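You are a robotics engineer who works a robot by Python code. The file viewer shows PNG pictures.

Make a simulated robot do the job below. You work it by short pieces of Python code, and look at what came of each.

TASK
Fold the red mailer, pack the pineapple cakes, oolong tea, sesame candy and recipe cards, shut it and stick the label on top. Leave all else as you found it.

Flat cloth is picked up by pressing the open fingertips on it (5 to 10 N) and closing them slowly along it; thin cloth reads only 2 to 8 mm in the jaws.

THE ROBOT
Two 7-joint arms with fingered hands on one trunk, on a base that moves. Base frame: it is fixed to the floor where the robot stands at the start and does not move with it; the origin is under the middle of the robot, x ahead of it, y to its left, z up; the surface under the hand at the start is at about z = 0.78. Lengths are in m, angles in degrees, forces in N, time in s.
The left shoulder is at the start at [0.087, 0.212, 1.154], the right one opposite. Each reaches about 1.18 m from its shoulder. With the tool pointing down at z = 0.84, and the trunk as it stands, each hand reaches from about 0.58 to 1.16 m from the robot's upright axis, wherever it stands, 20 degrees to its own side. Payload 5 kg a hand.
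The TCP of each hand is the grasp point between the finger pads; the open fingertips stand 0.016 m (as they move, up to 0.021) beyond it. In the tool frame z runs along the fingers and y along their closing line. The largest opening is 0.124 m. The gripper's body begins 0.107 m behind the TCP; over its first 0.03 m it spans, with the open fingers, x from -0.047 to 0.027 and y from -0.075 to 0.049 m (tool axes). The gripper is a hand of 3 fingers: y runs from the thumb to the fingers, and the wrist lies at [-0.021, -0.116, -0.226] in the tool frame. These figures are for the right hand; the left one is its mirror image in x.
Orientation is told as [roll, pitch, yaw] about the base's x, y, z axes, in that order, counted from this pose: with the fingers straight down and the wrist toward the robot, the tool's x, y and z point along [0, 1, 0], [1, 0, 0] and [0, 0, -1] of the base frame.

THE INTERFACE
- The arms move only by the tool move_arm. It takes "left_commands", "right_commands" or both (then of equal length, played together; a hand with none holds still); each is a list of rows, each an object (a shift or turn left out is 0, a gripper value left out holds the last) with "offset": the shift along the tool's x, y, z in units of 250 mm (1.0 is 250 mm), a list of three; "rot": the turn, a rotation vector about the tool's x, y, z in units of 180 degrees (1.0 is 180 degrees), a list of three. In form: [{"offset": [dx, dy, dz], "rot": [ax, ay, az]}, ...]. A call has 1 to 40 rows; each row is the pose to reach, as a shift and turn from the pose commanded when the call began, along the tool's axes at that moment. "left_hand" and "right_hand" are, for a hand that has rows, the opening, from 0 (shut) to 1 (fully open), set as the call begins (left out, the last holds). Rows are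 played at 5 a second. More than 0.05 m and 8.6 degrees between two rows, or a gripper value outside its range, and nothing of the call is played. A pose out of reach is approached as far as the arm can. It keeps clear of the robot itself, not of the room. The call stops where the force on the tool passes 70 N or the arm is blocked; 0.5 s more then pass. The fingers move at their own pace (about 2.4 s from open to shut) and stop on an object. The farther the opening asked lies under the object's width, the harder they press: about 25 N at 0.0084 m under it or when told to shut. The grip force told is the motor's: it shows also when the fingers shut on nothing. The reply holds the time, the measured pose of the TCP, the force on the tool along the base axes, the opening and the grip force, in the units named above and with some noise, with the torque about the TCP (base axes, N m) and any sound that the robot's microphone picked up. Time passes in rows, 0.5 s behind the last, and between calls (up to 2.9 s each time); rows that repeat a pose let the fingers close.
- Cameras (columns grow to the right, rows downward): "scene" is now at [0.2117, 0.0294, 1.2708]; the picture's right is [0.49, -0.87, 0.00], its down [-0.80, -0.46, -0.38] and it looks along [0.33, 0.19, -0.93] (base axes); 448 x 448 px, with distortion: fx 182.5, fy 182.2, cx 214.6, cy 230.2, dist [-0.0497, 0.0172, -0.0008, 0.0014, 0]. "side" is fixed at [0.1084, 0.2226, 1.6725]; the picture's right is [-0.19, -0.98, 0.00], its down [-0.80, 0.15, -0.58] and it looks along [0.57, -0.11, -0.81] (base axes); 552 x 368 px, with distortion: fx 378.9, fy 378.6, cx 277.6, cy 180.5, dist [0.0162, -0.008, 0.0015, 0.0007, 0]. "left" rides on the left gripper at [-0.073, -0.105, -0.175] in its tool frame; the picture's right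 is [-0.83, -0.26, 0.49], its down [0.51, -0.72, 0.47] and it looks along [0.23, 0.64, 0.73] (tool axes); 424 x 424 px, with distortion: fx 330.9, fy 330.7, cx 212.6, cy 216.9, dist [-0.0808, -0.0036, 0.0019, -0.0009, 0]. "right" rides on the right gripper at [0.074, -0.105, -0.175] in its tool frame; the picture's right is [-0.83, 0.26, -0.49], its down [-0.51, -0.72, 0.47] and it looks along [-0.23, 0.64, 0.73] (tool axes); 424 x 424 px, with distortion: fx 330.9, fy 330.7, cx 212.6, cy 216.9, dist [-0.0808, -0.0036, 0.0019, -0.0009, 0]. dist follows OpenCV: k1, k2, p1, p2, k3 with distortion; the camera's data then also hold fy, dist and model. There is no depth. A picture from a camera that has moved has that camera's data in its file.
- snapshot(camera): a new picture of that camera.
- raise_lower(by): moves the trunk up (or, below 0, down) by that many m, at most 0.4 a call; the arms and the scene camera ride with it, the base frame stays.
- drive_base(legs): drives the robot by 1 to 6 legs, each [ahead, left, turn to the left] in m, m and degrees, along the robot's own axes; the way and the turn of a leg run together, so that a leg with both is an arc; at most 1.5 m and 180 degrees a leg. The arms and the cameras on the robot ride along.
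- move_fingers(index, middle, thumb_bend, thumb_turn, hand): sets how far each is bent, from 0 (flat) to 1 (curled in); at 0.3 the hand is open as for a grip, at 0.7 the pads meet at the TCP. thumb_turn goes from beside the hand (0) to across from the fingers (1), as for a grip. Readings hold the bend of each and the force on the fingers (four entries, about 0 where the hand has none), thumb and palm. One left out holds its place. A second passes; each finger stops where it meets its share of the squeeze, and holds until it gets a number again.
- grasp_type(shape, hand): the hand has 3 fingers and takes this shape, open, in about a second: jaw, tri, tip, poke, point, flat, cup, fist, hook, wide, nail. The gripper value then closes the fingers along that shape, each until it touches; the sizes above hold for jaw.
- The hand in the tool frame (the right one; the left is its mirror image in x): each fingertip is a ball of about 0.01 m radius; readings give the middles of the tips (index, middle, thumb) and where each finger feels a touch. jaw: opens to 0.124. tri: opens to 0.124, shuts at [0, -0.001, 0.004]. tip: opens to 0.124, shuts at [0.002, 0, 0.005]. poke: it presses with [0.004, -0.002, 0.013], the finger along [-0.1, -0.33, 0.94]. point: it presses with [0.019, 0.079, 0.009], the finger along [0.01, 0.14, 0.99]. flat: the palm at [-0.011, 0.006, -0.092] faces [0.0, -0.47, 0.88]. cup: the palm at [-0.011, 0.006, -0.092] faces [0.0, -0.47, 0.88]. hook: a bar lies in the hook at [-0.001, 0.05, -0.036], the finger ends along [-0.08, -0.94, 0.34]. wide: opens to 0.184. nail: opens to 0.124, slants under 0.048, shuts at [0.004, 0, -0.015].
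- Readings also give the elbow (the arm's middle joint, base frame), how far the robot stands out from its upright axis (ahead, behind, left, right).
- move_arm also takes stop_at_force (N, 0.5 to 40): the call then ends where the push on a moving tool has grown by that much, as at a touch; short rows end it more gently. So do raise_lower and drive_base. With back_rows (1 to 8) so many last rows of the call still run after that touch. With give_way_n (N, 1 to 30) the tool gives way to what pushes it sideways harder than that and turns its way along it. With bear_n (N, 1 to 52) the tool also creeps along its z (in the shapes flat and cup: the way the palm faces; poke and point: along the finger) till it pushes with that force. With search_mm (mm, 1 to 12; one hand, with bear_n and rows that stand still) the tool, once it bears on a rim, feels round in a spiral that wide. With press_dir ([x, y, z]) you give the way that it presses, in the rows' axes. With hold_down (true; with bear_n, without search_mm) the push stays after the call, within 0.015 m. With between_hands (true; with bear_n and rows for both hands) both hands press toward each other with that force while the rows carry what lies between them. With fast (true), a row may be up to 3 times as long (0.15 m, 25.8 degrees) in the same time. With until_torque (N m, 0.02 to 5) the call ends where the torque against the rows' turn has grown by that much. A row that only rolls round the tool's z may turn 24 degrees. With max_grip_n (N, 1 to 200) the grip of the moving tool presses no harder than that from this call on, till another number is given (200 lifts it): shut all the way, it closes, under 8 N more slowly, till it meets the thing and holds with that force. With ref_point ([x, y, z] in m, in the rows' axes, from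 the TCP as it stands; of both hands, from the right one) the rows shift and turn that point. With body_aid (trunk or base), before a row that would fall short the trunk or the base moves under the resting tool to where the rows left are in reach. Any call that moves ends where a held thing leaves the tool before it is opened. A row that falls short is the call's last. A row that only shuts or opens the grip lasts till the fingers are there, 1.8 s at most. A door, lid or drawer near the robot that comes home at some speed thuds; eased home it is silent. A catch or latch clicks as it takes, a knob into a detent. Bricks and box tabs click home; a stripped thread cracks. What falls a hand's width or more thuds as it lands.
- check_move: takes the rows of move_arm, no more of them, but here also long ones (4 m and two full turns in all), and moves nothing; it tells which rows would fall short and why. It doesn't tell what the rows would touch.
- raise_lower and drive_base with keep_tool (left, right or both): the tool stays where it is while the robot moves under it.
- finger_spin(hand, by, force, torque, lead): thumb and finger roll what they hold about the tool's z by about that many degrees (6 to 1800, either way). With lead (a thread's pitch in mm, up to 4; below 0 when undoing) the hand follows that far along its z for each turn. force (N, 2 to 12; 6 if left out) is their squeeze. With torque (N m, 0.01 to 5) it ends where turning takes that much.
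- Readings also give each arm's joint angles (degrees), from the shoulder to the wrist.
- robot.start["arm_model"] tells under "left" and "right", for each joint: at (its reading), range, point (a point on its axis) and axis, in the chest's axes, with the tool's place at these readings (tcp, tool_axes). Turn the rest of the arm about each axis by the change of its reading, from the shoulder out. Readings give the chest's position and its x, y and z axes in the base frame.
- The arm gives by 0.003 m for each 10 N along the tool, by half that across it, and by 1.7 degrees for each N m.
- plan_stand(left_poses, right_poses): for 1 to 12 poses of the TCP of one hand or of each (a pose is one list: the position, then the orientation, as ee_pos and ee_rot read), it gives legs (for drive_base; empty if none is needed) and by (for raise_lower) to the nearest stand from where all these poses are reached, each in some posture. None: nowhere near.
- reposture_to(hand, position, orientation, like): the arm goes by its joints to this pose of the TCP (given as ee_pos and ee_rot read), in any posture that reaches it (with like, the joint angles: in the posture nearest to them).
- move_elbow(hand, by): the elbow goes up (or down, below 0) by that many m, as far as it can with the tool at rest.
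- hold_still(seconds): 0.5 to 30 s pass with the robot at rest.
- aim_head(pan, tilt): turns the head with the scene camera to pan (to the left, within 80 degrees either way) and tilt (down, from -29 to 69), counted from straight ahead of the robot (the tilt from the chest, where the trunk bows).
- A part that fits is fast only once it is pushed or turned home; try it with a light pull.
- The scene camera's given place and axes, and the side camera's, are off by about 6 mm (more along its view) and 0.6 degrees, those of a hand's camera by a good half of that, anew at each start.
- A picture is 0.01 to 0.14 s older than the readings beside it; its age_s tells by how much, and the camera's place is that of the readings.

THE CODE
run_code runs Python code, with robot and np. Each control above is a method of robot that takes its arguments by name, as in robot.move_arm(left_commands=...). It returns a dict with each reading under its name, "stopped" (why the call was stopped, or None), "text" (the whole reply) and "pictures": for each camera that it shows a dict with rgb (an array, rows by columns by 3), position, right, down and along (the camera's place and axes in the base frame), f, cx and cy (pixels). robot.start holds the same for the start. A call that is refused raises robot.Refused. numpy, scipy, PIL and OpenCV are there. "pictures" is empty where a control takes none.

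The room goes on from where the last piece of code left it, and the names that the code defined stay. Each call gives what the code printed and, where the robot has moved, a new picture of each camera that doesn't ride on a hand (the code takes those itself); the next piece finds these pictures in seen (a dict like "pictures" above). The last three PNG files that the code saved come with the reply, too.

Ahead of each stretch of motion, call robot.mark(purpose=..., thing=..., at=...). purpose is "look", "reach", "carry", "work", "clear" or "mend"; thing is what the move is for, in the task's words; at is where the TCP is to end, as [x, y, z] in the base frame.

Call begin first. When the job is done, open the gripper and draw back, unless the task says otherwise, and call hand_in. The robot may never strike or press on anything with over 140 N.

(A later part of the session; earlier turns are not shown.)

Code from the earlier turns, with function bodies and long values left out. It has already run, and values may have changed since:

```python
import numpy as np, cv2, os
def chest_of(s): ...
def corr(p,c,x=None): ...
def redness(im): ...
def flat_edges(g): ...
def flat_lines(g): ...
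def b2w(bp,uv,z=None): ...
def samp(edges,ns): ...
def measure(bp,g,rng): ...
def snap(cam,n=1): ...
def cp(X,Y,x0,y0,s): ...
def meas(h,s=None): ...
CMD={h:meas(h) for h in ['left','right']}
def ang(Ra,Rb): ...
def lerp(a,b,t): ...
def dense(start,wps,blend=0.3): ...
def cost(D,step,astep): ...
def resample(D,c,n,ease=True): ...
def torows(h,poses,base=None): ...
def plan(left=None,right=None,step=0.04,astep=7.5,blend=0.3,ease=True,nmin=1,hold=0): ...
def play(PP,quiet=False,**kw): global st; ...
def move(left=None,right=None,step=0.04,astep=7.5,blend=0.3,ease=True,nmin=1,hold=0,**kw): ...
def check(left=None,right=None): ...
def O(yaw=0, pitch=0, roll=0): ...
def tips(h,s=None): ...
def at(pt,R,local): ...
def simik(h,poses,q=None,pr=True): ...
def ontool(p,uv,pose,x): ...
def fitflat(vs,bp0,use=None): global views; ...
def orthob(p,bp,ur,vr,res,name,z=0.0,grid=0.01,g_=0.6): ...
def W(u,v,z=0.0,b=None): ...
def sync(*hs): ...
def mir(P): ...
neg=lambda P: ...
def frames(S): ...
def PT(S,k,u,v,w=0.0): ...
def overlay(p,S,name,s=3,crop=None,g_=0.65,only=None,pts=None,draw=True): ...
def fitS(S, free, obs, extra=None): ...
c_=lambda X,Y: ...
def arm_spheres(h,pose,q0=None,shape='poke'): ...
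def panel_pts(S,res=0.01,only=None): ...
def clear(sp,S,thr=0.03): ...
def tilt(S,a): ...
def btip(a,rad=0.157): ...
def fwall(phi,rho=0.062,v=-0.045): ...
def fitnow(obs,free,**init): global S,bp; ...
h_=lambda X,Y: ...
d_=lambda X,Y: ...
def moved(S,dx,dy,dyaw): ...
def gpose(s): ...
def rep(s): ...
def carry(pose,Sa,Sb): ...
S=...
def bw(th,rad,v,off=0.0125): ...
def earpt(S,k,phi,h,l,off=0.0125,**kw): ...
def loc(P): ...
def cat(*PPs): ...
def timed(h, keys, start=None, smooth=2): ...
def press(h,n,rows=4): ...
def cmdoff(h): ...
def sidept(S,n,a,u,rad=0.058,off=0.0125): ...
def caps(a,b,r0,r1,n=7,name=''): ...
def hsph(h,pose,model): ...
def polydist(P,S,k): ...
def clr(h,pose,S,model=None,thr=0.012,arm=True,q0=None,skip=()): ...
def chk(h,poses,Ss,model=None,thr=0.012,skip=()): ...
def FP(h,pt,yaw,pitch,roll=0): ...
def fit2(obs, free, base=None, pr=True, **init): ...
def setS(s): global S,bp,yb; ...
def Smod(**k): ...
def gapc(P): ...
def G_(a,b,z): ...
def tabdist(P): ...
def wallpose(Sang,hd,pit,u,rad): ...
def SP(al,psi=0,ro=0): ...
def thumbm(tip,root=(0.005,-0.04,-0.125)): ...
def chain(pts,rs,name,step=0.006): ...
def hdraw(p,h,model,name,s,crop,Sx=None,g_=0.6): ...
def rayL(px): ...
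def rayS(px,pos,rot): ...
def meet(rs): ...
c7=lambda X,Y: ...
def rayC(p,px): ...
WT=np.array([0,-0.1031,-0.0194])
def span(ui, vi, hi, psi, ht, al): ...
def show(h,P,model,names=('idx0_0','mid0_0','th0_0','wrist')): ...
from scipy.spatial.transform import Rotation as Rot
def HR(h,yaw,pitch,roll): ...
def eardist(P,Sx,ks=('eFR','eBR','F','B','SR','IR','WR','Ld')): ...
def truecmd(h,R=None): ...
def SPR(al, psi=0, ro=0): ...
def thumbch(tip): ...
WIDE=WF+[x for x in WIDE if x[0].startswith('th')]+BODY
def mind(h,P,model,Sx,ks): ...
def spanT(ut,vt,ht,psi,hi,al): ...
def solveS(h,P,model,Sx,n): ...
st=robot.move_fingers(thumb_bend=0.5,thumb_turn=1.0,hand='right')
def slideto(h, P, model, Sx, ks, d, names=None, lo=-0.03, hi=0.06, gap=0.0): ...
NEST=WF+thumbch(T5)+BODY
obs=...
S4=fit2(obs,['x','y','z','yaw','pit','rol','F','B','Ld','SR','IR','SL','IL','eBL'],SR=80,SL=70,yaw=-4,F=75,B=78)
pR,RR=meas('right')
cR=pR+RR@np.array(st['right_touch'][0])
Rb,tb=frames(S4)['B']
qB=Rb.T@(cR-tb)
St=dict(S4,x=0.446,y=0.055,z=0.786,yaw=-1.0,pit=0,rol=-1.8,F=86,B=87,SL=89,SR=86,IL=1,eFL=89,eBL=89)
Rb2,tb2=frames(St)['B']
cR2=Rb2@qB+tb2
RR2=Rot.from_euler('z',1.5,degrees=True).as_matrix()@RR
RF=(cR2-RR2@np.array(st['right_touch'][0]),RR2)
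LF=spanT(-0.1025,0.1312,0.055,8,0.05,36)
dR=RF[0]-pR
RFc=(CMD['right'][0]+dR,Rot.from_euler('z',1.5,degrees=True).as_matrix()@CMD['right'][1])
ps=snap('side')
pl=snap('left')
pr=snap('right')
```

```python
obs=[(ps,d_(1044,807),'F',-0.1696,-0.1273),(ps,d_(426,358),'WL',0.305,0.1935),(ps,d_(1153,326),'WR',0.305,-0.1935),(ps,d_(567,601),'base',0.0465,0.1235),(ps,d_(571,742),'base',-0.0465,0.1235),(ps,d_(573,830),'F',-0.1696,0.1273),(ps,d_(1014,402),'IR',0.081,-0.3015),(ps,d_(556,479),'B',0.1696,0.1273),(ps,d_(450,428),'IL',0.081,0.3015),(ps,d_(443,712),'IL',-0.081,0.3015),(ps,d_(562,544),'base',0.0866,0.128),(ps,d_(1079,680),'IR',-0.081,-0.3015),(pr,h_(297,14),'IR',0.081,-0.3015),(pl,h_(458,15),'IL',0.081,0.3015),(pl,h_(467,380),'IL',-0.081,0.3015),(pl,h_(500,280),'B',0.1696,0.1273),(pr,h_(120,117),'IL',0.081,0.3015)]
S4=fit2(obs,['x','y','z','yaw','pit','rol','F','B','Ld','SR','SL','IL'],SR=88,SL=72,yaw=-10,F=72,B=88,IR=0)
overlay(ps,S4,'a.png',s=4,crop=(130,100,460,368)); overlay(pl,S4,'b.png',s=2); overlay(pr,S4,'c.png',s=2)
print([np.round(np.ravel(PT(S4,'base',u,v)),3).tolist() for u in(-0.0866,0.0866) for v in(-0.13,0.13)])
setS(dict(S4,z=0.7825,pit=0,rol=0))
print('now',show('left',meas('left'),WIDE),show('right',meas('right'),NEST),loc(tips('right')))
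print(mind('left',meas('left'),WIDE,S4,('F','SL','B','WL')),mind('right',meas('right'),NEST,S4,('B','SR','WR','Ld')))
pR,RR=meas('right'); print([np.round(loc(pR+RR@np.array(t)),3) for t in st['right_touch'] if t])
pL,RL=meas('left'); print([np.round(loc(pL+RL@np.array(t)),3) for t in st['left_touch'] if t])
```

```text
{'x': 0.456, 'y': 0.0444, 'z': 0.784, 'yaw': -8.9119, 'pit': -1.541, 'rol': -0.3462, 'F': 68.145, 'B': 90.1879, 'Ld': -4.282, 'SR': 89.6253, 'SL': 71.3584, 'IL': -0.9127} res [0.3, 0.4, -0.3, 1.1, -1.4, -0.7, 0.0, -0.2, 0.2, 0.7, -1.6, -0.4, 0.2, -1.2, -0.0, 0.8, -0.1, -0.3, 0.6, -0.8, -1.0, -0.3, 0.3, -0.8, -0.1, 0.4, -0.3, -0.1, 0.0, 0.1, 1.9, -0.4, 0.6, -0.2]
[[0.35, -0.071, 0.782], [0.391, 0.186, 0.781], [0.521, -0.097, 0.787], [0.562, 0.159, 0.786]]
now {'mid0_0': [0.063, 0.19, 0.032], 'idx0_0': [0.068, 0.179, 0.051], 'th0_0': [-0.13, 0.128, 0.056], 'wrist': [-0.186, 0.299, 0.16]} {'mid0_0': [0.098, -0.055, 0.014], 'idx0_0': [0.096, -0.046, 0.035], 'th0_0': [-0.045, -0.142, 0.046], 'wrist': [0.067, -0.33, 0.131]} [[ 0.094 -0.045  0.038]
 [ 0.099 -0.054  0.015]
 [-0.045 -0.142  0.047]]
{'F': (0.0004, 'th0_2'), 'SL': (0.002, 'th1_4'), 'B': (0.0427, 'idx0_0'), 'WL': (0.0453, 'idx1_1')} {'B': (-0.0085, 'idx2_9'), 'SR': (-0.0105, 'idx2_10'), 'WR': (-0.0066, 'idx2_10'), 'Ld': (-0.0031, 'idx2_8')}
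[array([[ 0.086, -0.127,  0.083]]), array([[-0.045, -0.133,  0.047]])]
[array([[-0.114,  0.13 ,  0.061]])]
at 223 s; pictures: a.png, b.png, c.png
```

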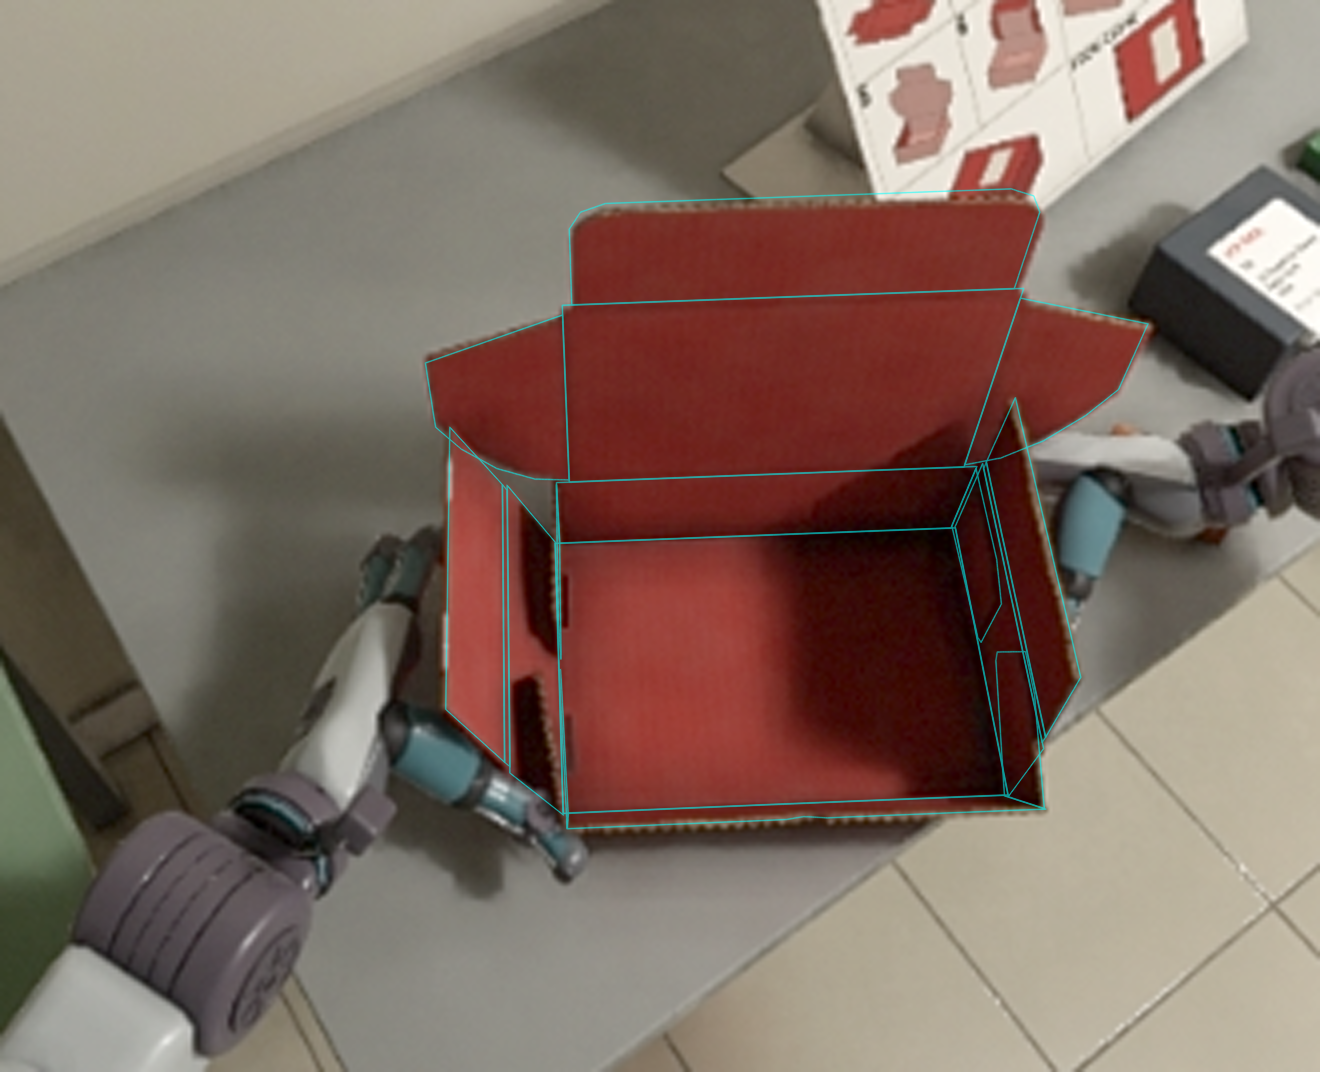

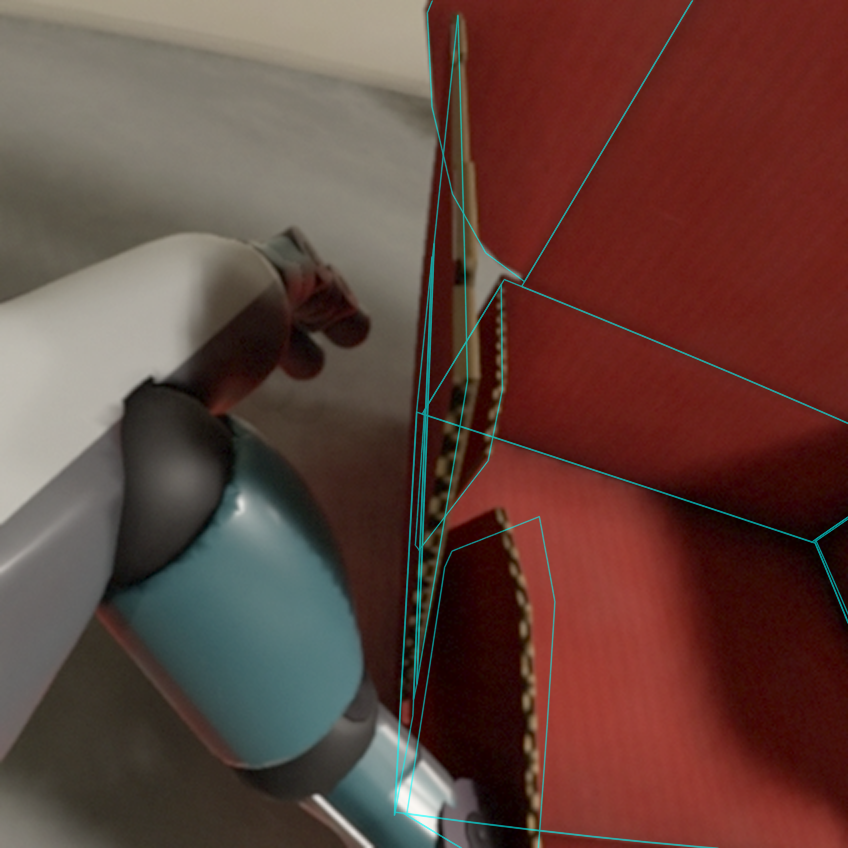

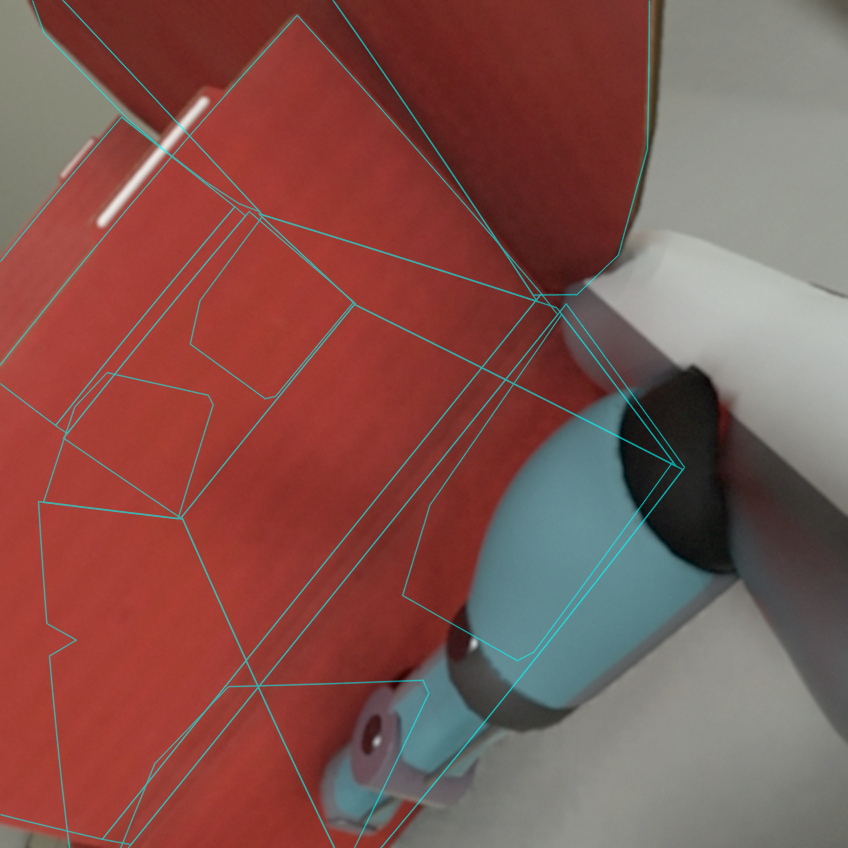

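```python
LF=spanT(-0.1025,0.1305,0.056,7,0.052,36)
St=Smod(F=86,SL=89,eFL=89,eBL=89)
print(show('left',LF,WIDE),mind('left',LF,WIDE,St,('F','SL','B','WL')),clr('left',LF,St,WIDE,0.025)[0])
play({'left':timed('left',[(7,LF)],smooth=1)},stop_at_force=12)
print(st['right_ft_force'],st['right_finger forces'],st['right_touch'],st['left_touch'],st['left_fingertips'])
ps=snap('side'); pl=snap('left'); pr=snap('right')
overlay(ps,St,'a.png',s=4,crop=(130,100,460,368)); overlay(pl,St,'b.png',s=2); overlay(pr,St,'c.png',s=2)
```

```text
{'mid0_0': [0.098, 0.163, 0.033], 'idx0_0': [0.101, 0.151, 0.052], 'th0_0': [-0.102, 0.13, 0.056], 'wrist': [-0.132, 0.308, 0.161]} {'F': (-0.0014, 'th0_1'), 'SL': (-0.0025, 'th0_2'), 'B': (0.0168, 'idx0_0'), 'WL': (0.0179, 'idx2_1')} {'SL': ('th0_2', -0.0025), 'B': ('idx0_0', 0.0168), 'eBL': ('idx0_0', 0.0168), 'WL': ('idx2_1', 0.0179), 'F': ('th0_1', -0.0014), 'eFL': ('th0_1', -0.0014), 'TL': ('th1_0', 0.0113), 'IL': ('th0_4', 0.0177), 'stamp2': ('ball', 0.0068)}
t 224.8 stopped: None
left pos [0.4776, 0.1731, 0.8232] rot [-54.4, 2.3, -2.4] F [-3.6, 8.7, 0.2] T [-0.19, -0.15, -0.5] gap 0.1837 gf 0.2 ff [0.0, 0.0, 0.1, 0.1, 11.2, 0.0] 
   q [42.9, 41.0, -54.2, 97.1, 61.7, -23.8, 50.9] elbow [0.0392, 0.6561, 1.0186]
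  >> left joints allow a turn about the tool's z of: [10.0, -150.0]
[4.1, -9.1, -0.2] [2.6, 0.0, 0.1, 0.0, 0.1, 7.0] [[0.0103, 0.0962, -0.0147], None, None] [None, None, [-0.0063, -0.088, -0.0214]] [[-0.0082, 0.1009, -0.019], [0.0153, 0.1008, -0.018], [0.001, -0.1031, -0.0203]]
at 225 s; pictures: scene, side, a.png, b.png, c.png
```

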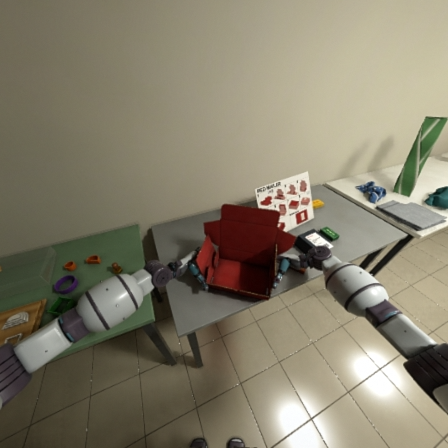

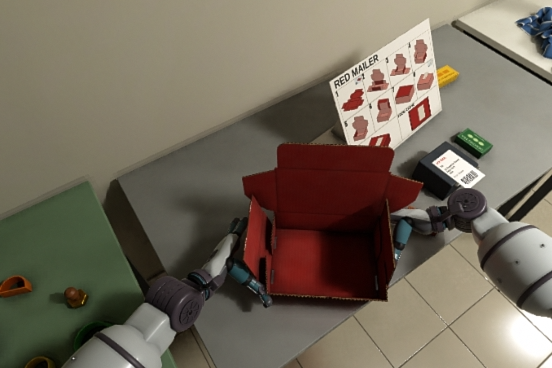

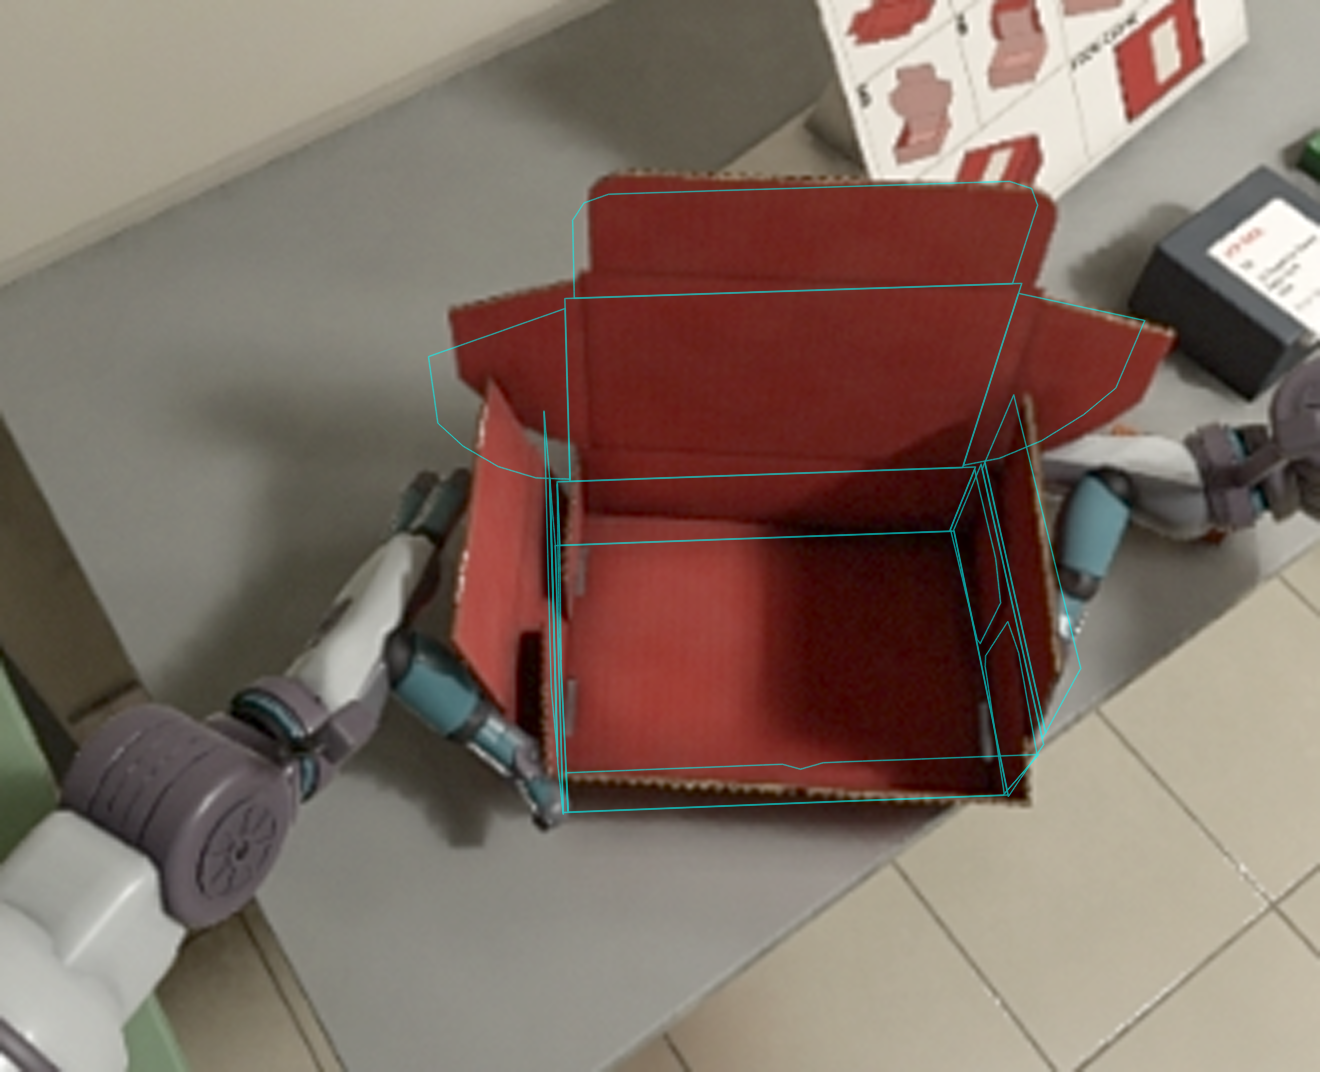

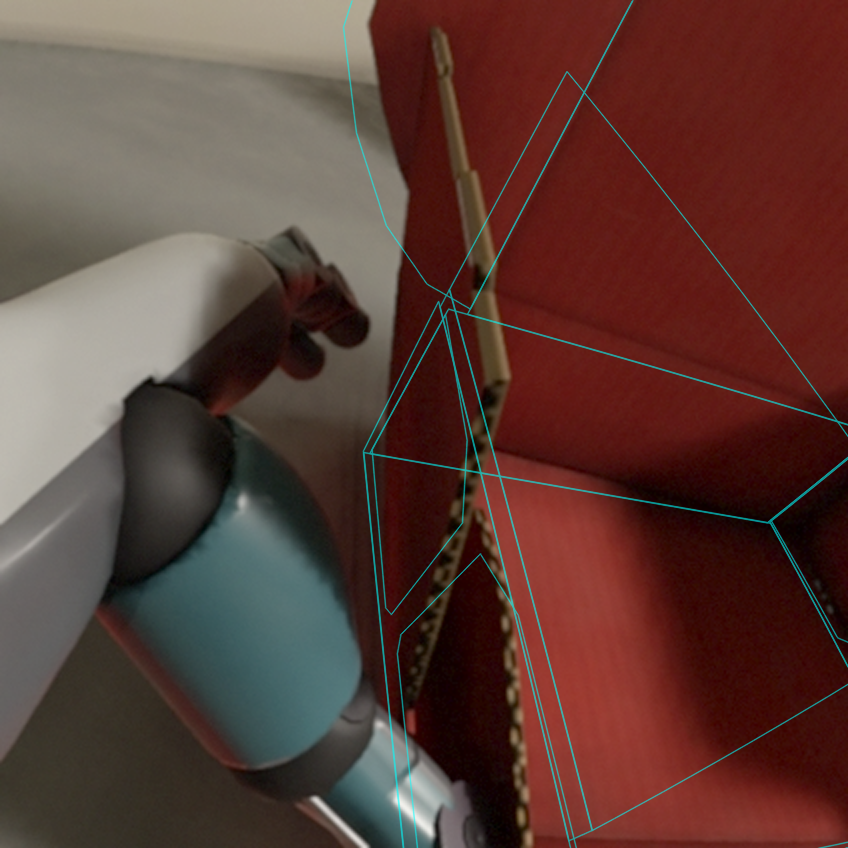

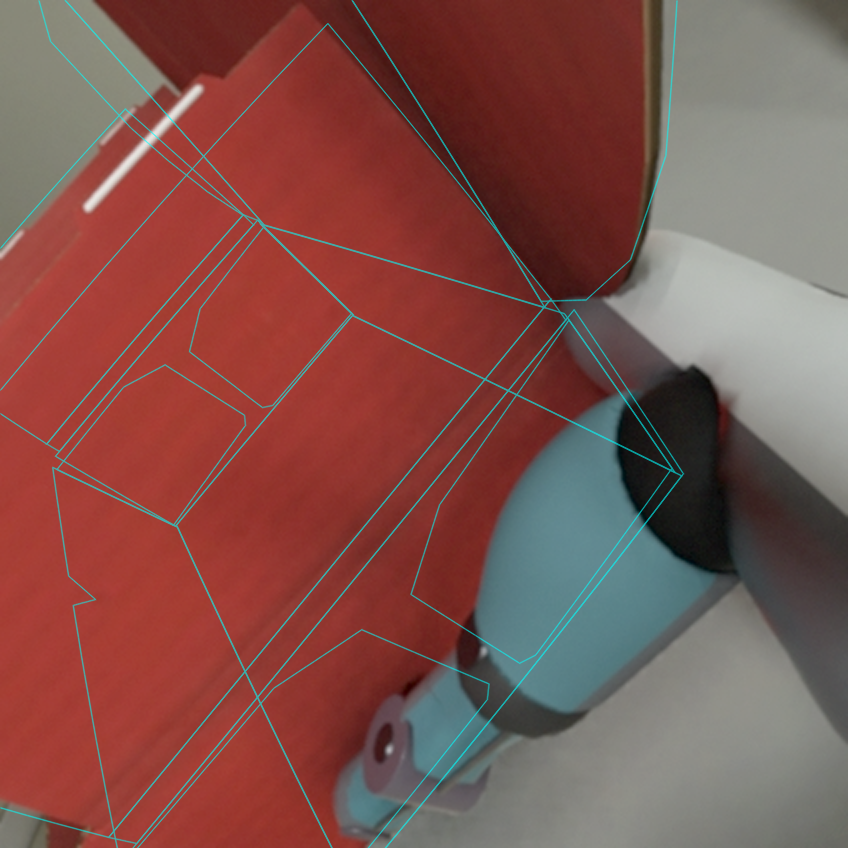

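```python
obs=[(ps,d_(1029,800),'F',-0.1696,-0.1273),(ps,d_(449,313),'WL',0.305,0.1935),(ps,d_(1175,333),'WR',0.305,-0.1935),(ps,d_(581,570),'base',0.0465,0.1235),(ps,d_(571,708),'base',-0.0465,0.1235),(ps,d_(986,731),'base',-0.0465,-0.1235),(ps,d_(549,774),'F',-0.1696,0.1273),(ps,d_(1028,397),'IR',0.081,-0.3015),(ps,d_(576,447),'B',0.1696,0.1273),(ps,d_(491,382),'IL',0.081,0.3015),(ps,d_(453,638),'IL',-0.081,0.3015),(ps,d_(582,514),'base',0.0866,0.128),(ps,d_(1059,678),'IR',-0.081,-0.3015),(pr,h_(302,3),'IR',0.081,-0.3015),(pl,h_(438,29),'IL',0.081,0.3015),(pl,h_(497,380),'IL',-0.081,0.3015),(pr,h_(164,87),'IL',0.081,0.3015)]
S4=fit2(obs,['x','y','z','yaw','pit','rol','F','B','Ld','SR','SL','IL'],SR=90,SL=75,yaw=-14,F=74,B=90,IR=0)
overlay(ps,S4,'a.png',s=6,crop=(220,160,430,320),g_=0.5); overlay(pl,S4,'b.png',s=2); 
pc=snap('scene'); overlay(pc,S4,'c.png',s=8,crop=(175,195,305,310),g_=0.5)
print([np.round(np.ravel(PT(S4,'base',u,v)),3).tolist() for u in(-0.0866,0.0866) for v in(-0.13,0.13)])
setS(dict(S4,z=0.7825,pit=0,rol=0))
print('now',show('left',meas('left'),WIDE),show('right',meas('right'),NEST),loc(tips('right')))
print(mind('left',meas('left'),WIDE,S4,('F','SL','B','WL')),mind('right',meas('right'),NEST,S4,('B','SR','WR','Ld')))
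pR,RR=meas('right'); print([np.round(loc(pR+RR@np.array(t)),3) for t in st['right_touch'] if t])
pL,RL=meas('left'); print([np.round(loc(pL+RL@np.array(t)),3) for t in st['left_touch'] if t])
```

```text
{'x': 0.4644, 'y': 0.0379, 'z': 0.7855, 'yaw': -15.4715, 'pit': 0.2516, 'rol': -1.5771, 'F': 69.9989, 'B': 90.0425, 'Ld': -2.8447, 'SR': 90.4008, 'SL': 67.7268, 'IL': 14.152} res [0.1, 0.6, -0.1, 0.2, -0.8, -0.1, 0.7, -0.5, 0.2, -0.4, -0.3, 0.2, -0.1, -0.7, 0.3, -0.6, 0.5, 0.0, -0.4, -1.1, 0.0, 0.6, -0.1, -0.3, 0.6, -2.0, -0.3, 0.4, -1.1, -0.3, 0.3, 0.1, 2.0, -0.4]
[[0.346, -0.064, 0.789], [0.416, 0.186, 0.782], [0.513, -0.11, 0.789], [0.583, 0.14, 0.782]]
now {'mid0_0': [0.069, 0.18, 0.035], 'idx0_0': [0.074, 0.168, 0.054], 'th0_0': [-0.127, 0.126, 0.056], 'wrist': [-0.176, 0.3, 0.16]} {'mid0_0': [0.096, -0.042, 0.014], 'idx0_0': [0.094, -0.034, 0.035], 'th0_0': [-0.038, -0.143, 0.045], 'wrist': [0.092, -0.32, 0.129]} [[ 0.095 -0.033  0.036]
 [ 0.097 -0.042  0.014]
 [-0.038 -0.145  0.043]]
{'F': (-0.0007, 'th0_2'), 'SL': (-0.0053, 'th1_4'), 'B': (0.0301, 'idx0_0'), 'WL': (0.0316, 'idx1_2')} {'B': (-0.0083, 'idx2_10'), 'SR': (-0.009, 'palm'), 'WR': (-0.0065, 'palm'), 'Ld': (-0.0059, 'idx2_10')}
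[array([[ 0.086, -0.034,  0.036]])]
[array([[-0.111,  0.128,  0.062]])]
at 225 s; pictures: a.png, b.png, c.png
```

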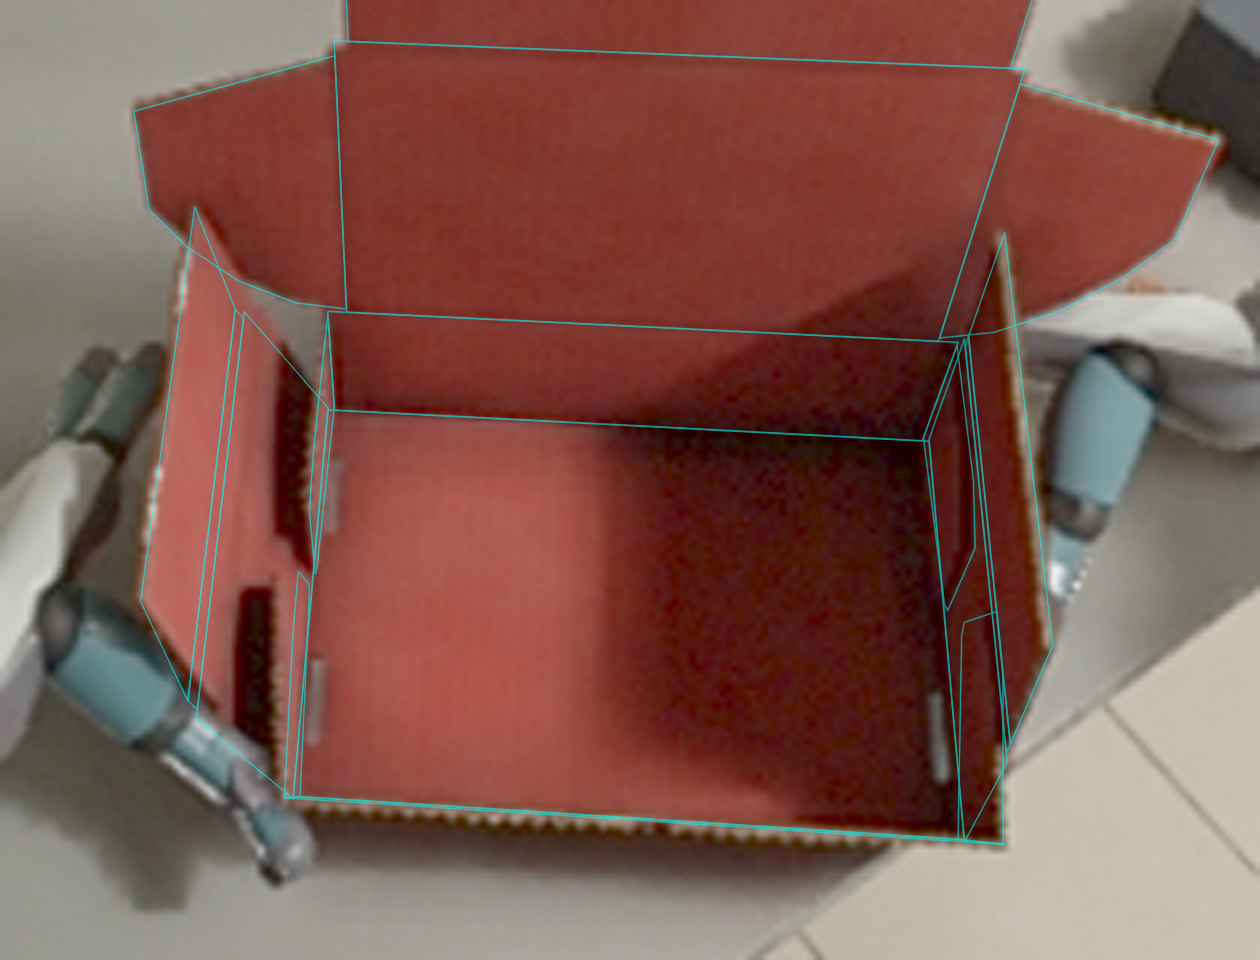

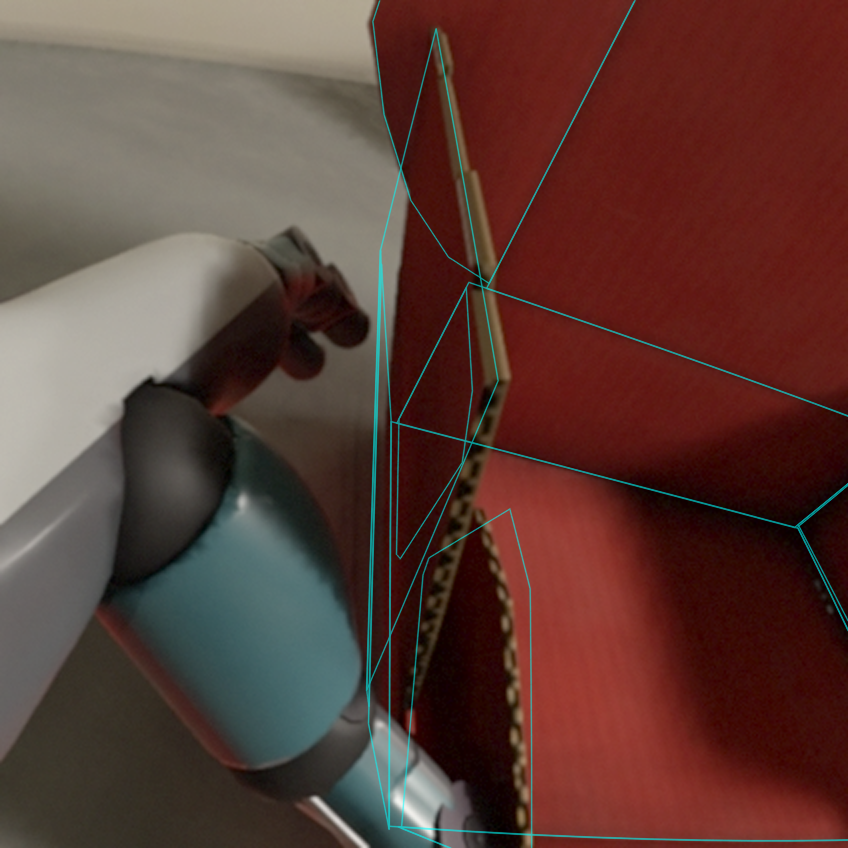

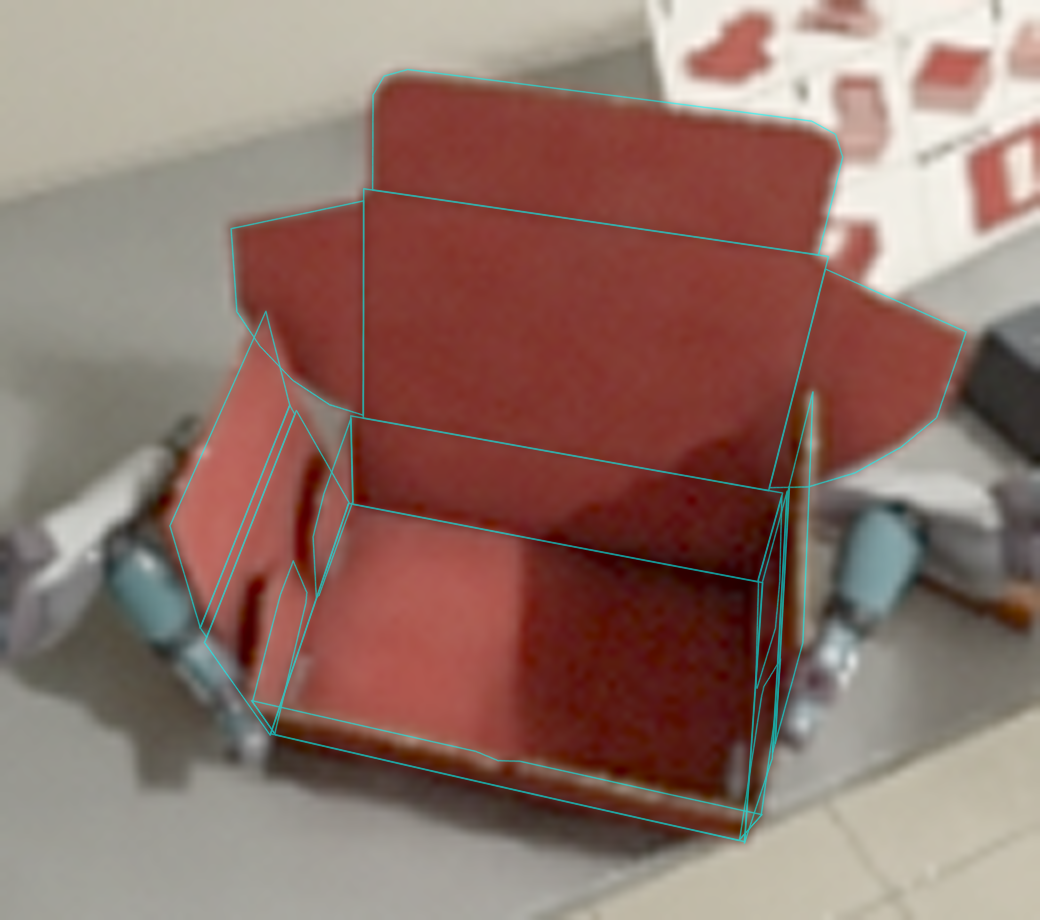

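```python
def aboutpt(Sx,uv,dyaw,dxy=(0,0)):
    c=np.ravel(PT(Sx,'base',*uv)); a=np.radians(dyaw); Rz=np.array([[np.cos(a),-np.sin(a)],[np.sin(a),np.cos(a)]])
    xy=c[:2]+Rz@(np.array([Sx['x'],Sx['y']])-c[:2])+np.array(dxy)
    return dict(Sx,x=xy[0],y=xy[1],yaw=Sx['yaw']+dyaw)
cL=pL+RL@np.array(st['left_touch'][2])
def rotabout(P,c,deg,axis=(0,0,1)):
    Q=Rot.from_rotvec(np.array(axis,float)/np.linalg.norm(axis)*np.radians(deg)).as_matrix(); return (c+Q@(P[0]-c),Q@P[1])
L1=rotabout(CMD['left'],cL,-7.0)
print(show('left',L1,WIDE))
S0_=dict(S)
St=aboutpt(S,(0.086,-0.127),3.0); St.update(F=85,SL=89,IL=2,eFL=89,eBL=89,B=90)
setS(St)
L2=spanT(-0.1015,0.1305,0.056,2.5,0.053,37)
print(show('left',L2,WIDE),mind('left',L2,WIDE,St,('F','SL','B','WL')))
print('thumb shift',(L2[0]+L2[1]@WT)-(L1[0]+L1[1]@WT))
chk('left',[L1,L2],St,WIDE,thr=0.03,skip=('SL','TL','IL','F','eFL','B','eBL','WL'))
```

```text
{'mid0_0': [0.074, 0.155, 0.033], 'idx0_0': [0.077, 0.143, 0.052], 'th0_0': [-0.127, 0.124, 0.056], 'wrist': [-0.155, 0.301, 0.161]}
{'mid0_0': [0.101, 0.147, 0.034], 'idx0_0': [0.103, 0.135, 0.053], 'th0_0': [-0.102, 0.13, 0.056], 'wrist': [-0.117, 0.308, 0.164]} {'F': (-0.0032, 'th0_1'), 'SL': (-0.0041, 'th0_2'), 'B': (0.0072, 'idx0_0'), 'WL': (0.0067, 'idx2_2')}
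thumb shift [ 0.01106837 -0.00677056  0.        ]
0 [0.474 0.16  0.822] [ 49  41 -61  94  77 -24  37]  {'base': ('mid0_0', 0.0299), 'grey': ('mid0_0', 0.0252), 'Ld': ('idx0_1', 0.0277), 'stamp2': ('ball', 0.0127)}
1 [0.484 0.151 0.822] [ 50  40 -61  92  78 -25  36]  {'base': ('mid0_0', 0.0295), 'grey': ('mid0_0', 0.0264), 'Ld': ('idx0_1', 0.025), 'stamp2': ('ball2', 0.019)}
at 225 s; pictures: none, as the robot has not moved
```

```python
play({'left':timed('left',[(4,L1),(9,L2)],smooth=1)},stop_at_force=10)
print(st['right_ft_force'],st['right_finger forces'],st['right_touch'],st['left_touch'],st['left_fingertips'])
ps=snap('side'); pl=snap('left'); pc=snap('scene')
overlay(ps,St,'a.png',s=4,crop=(130,100,460,368)); overlay(pl,St,'b.png',s=2); overlay(pc,St,'c.png',s=8,crop=(175,195,305,310),g_=0.5)
```

```text
t 227.1 stopped: None
left pos [0.4855, 0.157, 0.8239] rot [-53.2, 2.4, -10.5] F [-5.2, 13.4, 2.7] T [-0.21, 0.06, -0.65] gap 0.1833 gf 0.0 ff [0.9, 0.0, 0.1, 0.0, 13.0, 0.0] 
   q [49.9, 39.9, -60.6, 91.9, 80.7, -25.2, 32.4] elbow [0.0806, 0.6486, 1.0373]
  >> left joints allow a turn about the tool's z of: [0.0, -160.0]
[4.9, -12.9, 0.6] [2.5, 0.0, 0.0, 0.0, 0.1, 10.6] [[0.0101, 0.0971, -0.0151], None, None] [[-0.0144, 0.0996, -0.0132], None, [-0.0047, -0.0763, -0.0256]] [[-0.0082, 0.102, -0.0187], [0.0153, 0.1008, -0.018], [0.0003, -0.1036, -0.0202]]
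at 227 s; pictures: scene, side, a.png, b.png, c.png
```

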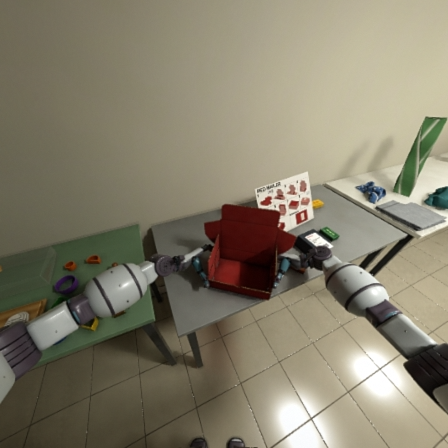

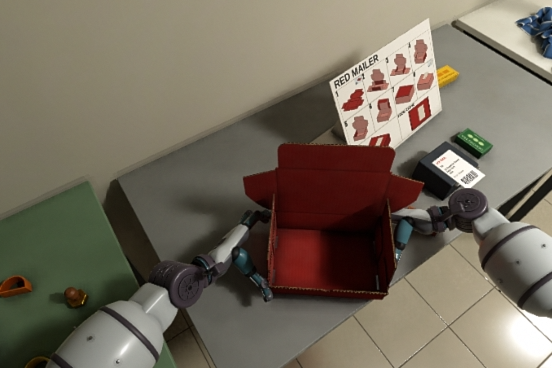

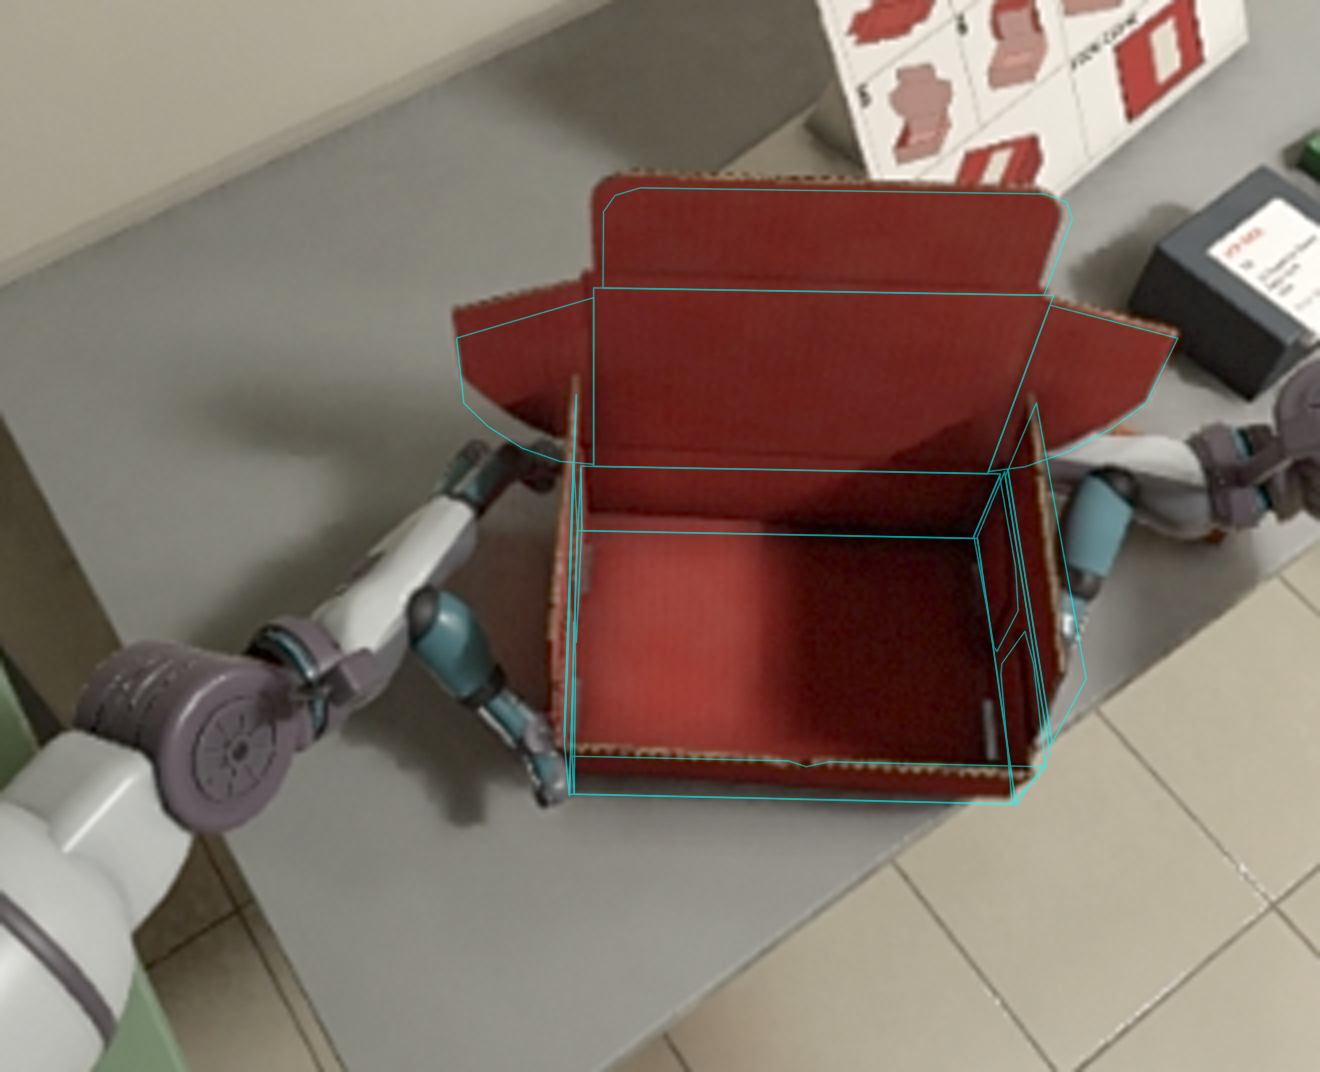

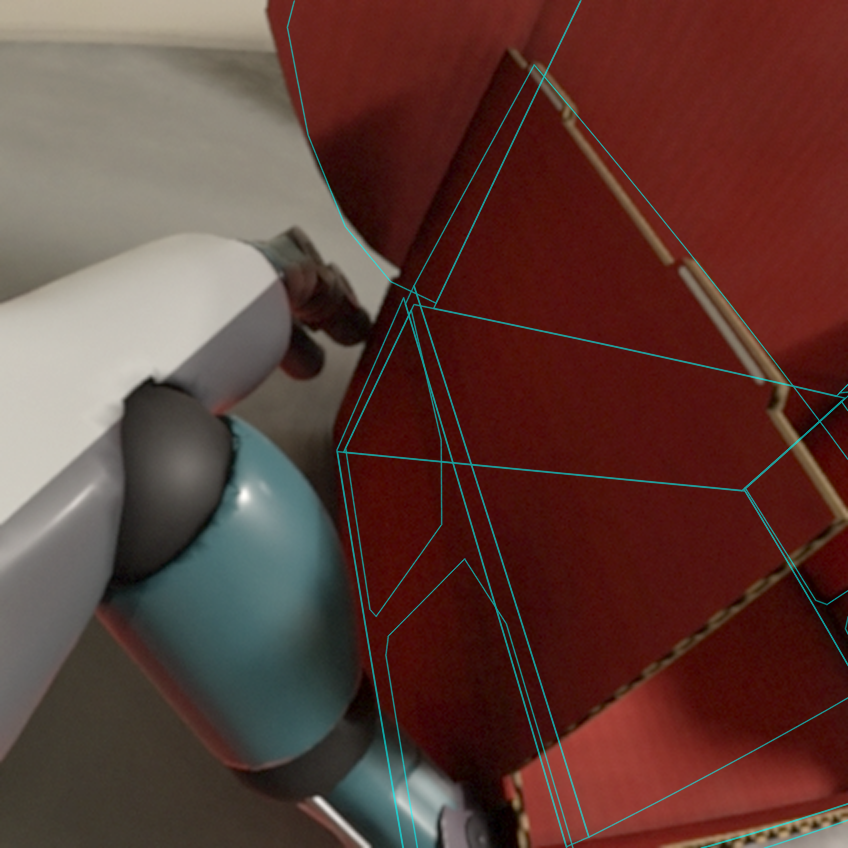

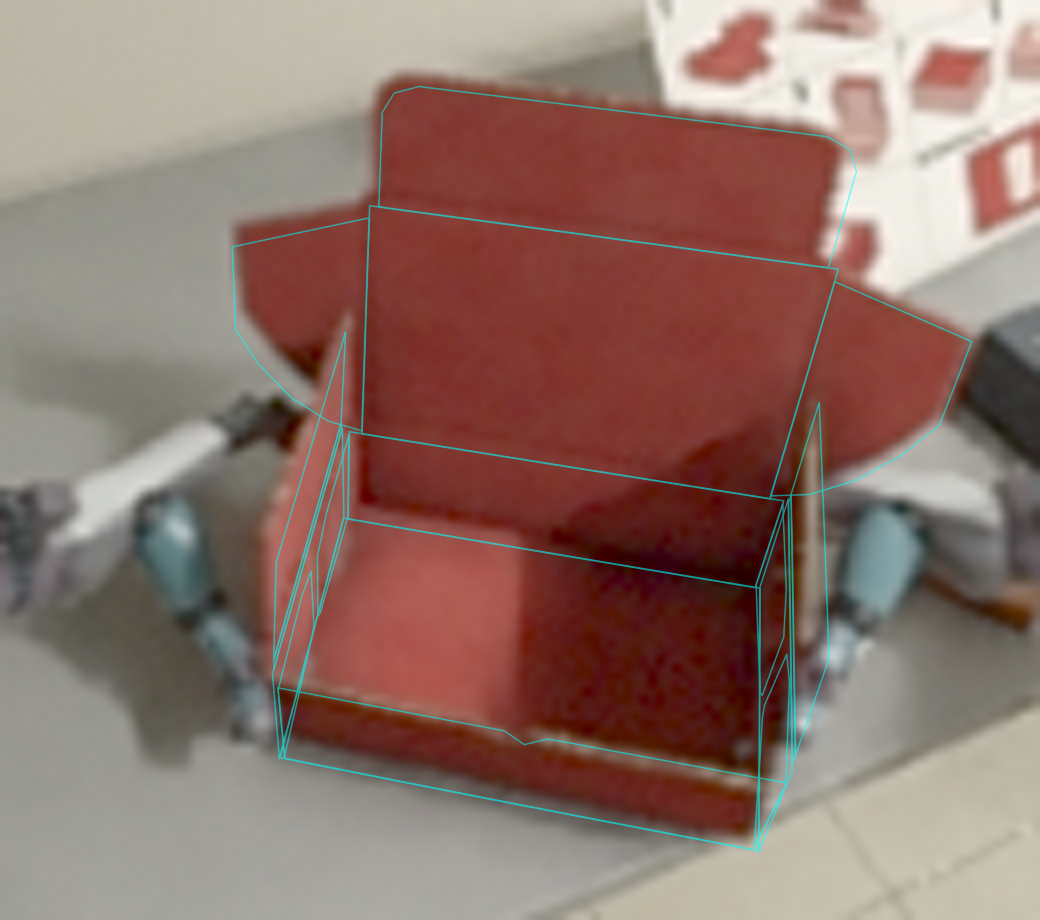

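```python
pr=snap('right')
obs=[(ps,d_(1034,776),'F',-0.1696,-0.1273),(ps,d_(453,312),'WL',0.305,0.1935),(ps,d_(1179,332),'WR',0.305,-0.1935),(ps,d_(586,568),'base',0.0465,0.1235),(ps,d_(990,730),'base',-0.0465,-0.1235),(ps,d_(562,747),'F',-0.1696,0.1273),(ps,d_(1031,396),'IR',0.081,-0.3015),(ps,d_(576,374),'IL',0.081,0.3015),(ps,d_(585,513),'base',0.0866,0.128),(ps,d_(1062,678),'IR',-0.081,-0.3015),(ps,d_(1011,797),'base',-0.0866,-0.128),(pl,h_(513,50),'IL',0.081,0.3015),(pl,h_(845,518),'IL',-0.081,0.3015),(pl,h_(505,778),'SL',-0.0875,0.2145),(pl,h_(335,432),'SL',0.0875,0.1302)]
S4=fit2(obs,['x','y','z','yaw','pit','rol','F','B','Ld','SR','SL','IL'],SR=90,SL=87,yaw=-15,F=80,B=90,IR=0,IL=0)
overlay(ps,S4,'a.png',s=6,crop=(220,160,430,320),g_=0.5); overlay(pl,S4,'b.png',s=2); overlay(pr,S4,'c.png',s=2)
print([np.round(np.ravel(PT(S4,'base',u,v)),3).tolist() for u in(-0.0866,0.0866) for v in(-0.13,0.13)])
setS(dict(S4,z=0.7825,pit=0,rol=0))
print('now',show('left',meas('left'),WIDE),show('right',meas('right'),NEST),loc(tips('right')))
print(mind('left',meas('left'),WIDE,S4,('F','SL','B','WL')))
pR,RR=meas('right'); print([np.round(loc(pR+RR@np.array(t)),3) for t in st['right_touch'] if t])
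pL,RL=meas('left'); print([np.round(loc(pL+RL@np.array(t)),3) for t in st['left_touch'] if t])
```

```text
{'x': 0.4663, 'y': 0.0346, 'z': 0.7828, 'yaw': -15.155, 'pit': 0.2029, 'rol': -0.8166, 'F': 78.2122, 'B': 88.4674, 'Ld': -0.4555, 'SR': 91.3712, 'SL': 87.2608, 'IL': 5.8893} res [0.0, 0.1, 1.3, -0.0, -0.4, 0.2, 0.4, -0.4, -0.5, -0.2, -0.9, -0.1, -0.3, -0.4, 0.2, -0.3, -0.0, -0.4, 0.3, -2.6, -2.3, -0.2, -0.0, 0.6, -0.1, -0.3, 0.1, 5.4, 0.9, -2.5]
[[0.349, -0.068, 0.785], [0.417, 0.183, 0.781], [0.516, -0.113, 0.784], [0.584, 0.137, 0.781]]
now {'mid0_0': [0.085, 0.155, 0.036], 'idx0_0': [0.088, 0.142, 0.055], 'th0_0': [-0.117, 0.13, 0.057], 'wrist': [-0.14, 0.307, 0.165]} {'mid0_0': [0.096, -0.041, 0.014], 'idx0_0': [0.093, -0.032, 0.035], 'th0_0': [-0.04, -0.14, 0.046], 'wrist': [0.089, -0.318, 0.129]} [[ 0.093 -0.032  0.036]
 [ 0.096 -0.04   0.014]
 [-0.04  -0.142  0.044]]
{'F': (0.0005, 'th0_2'), 'SL': (-0.0026, 'idx0_0'), 'B': (0.003, 'idx0_0'), 'WL': (0.0114, 'idx1_4')}
[array([[ 0.086, -0.032,  0.036]])]
[array([[0.086, 0.133, 0.057]]), array([[-0.09 ,  0.135,  0.064]])]
at 227 s; pictures: a.png, b.png, c.png
```

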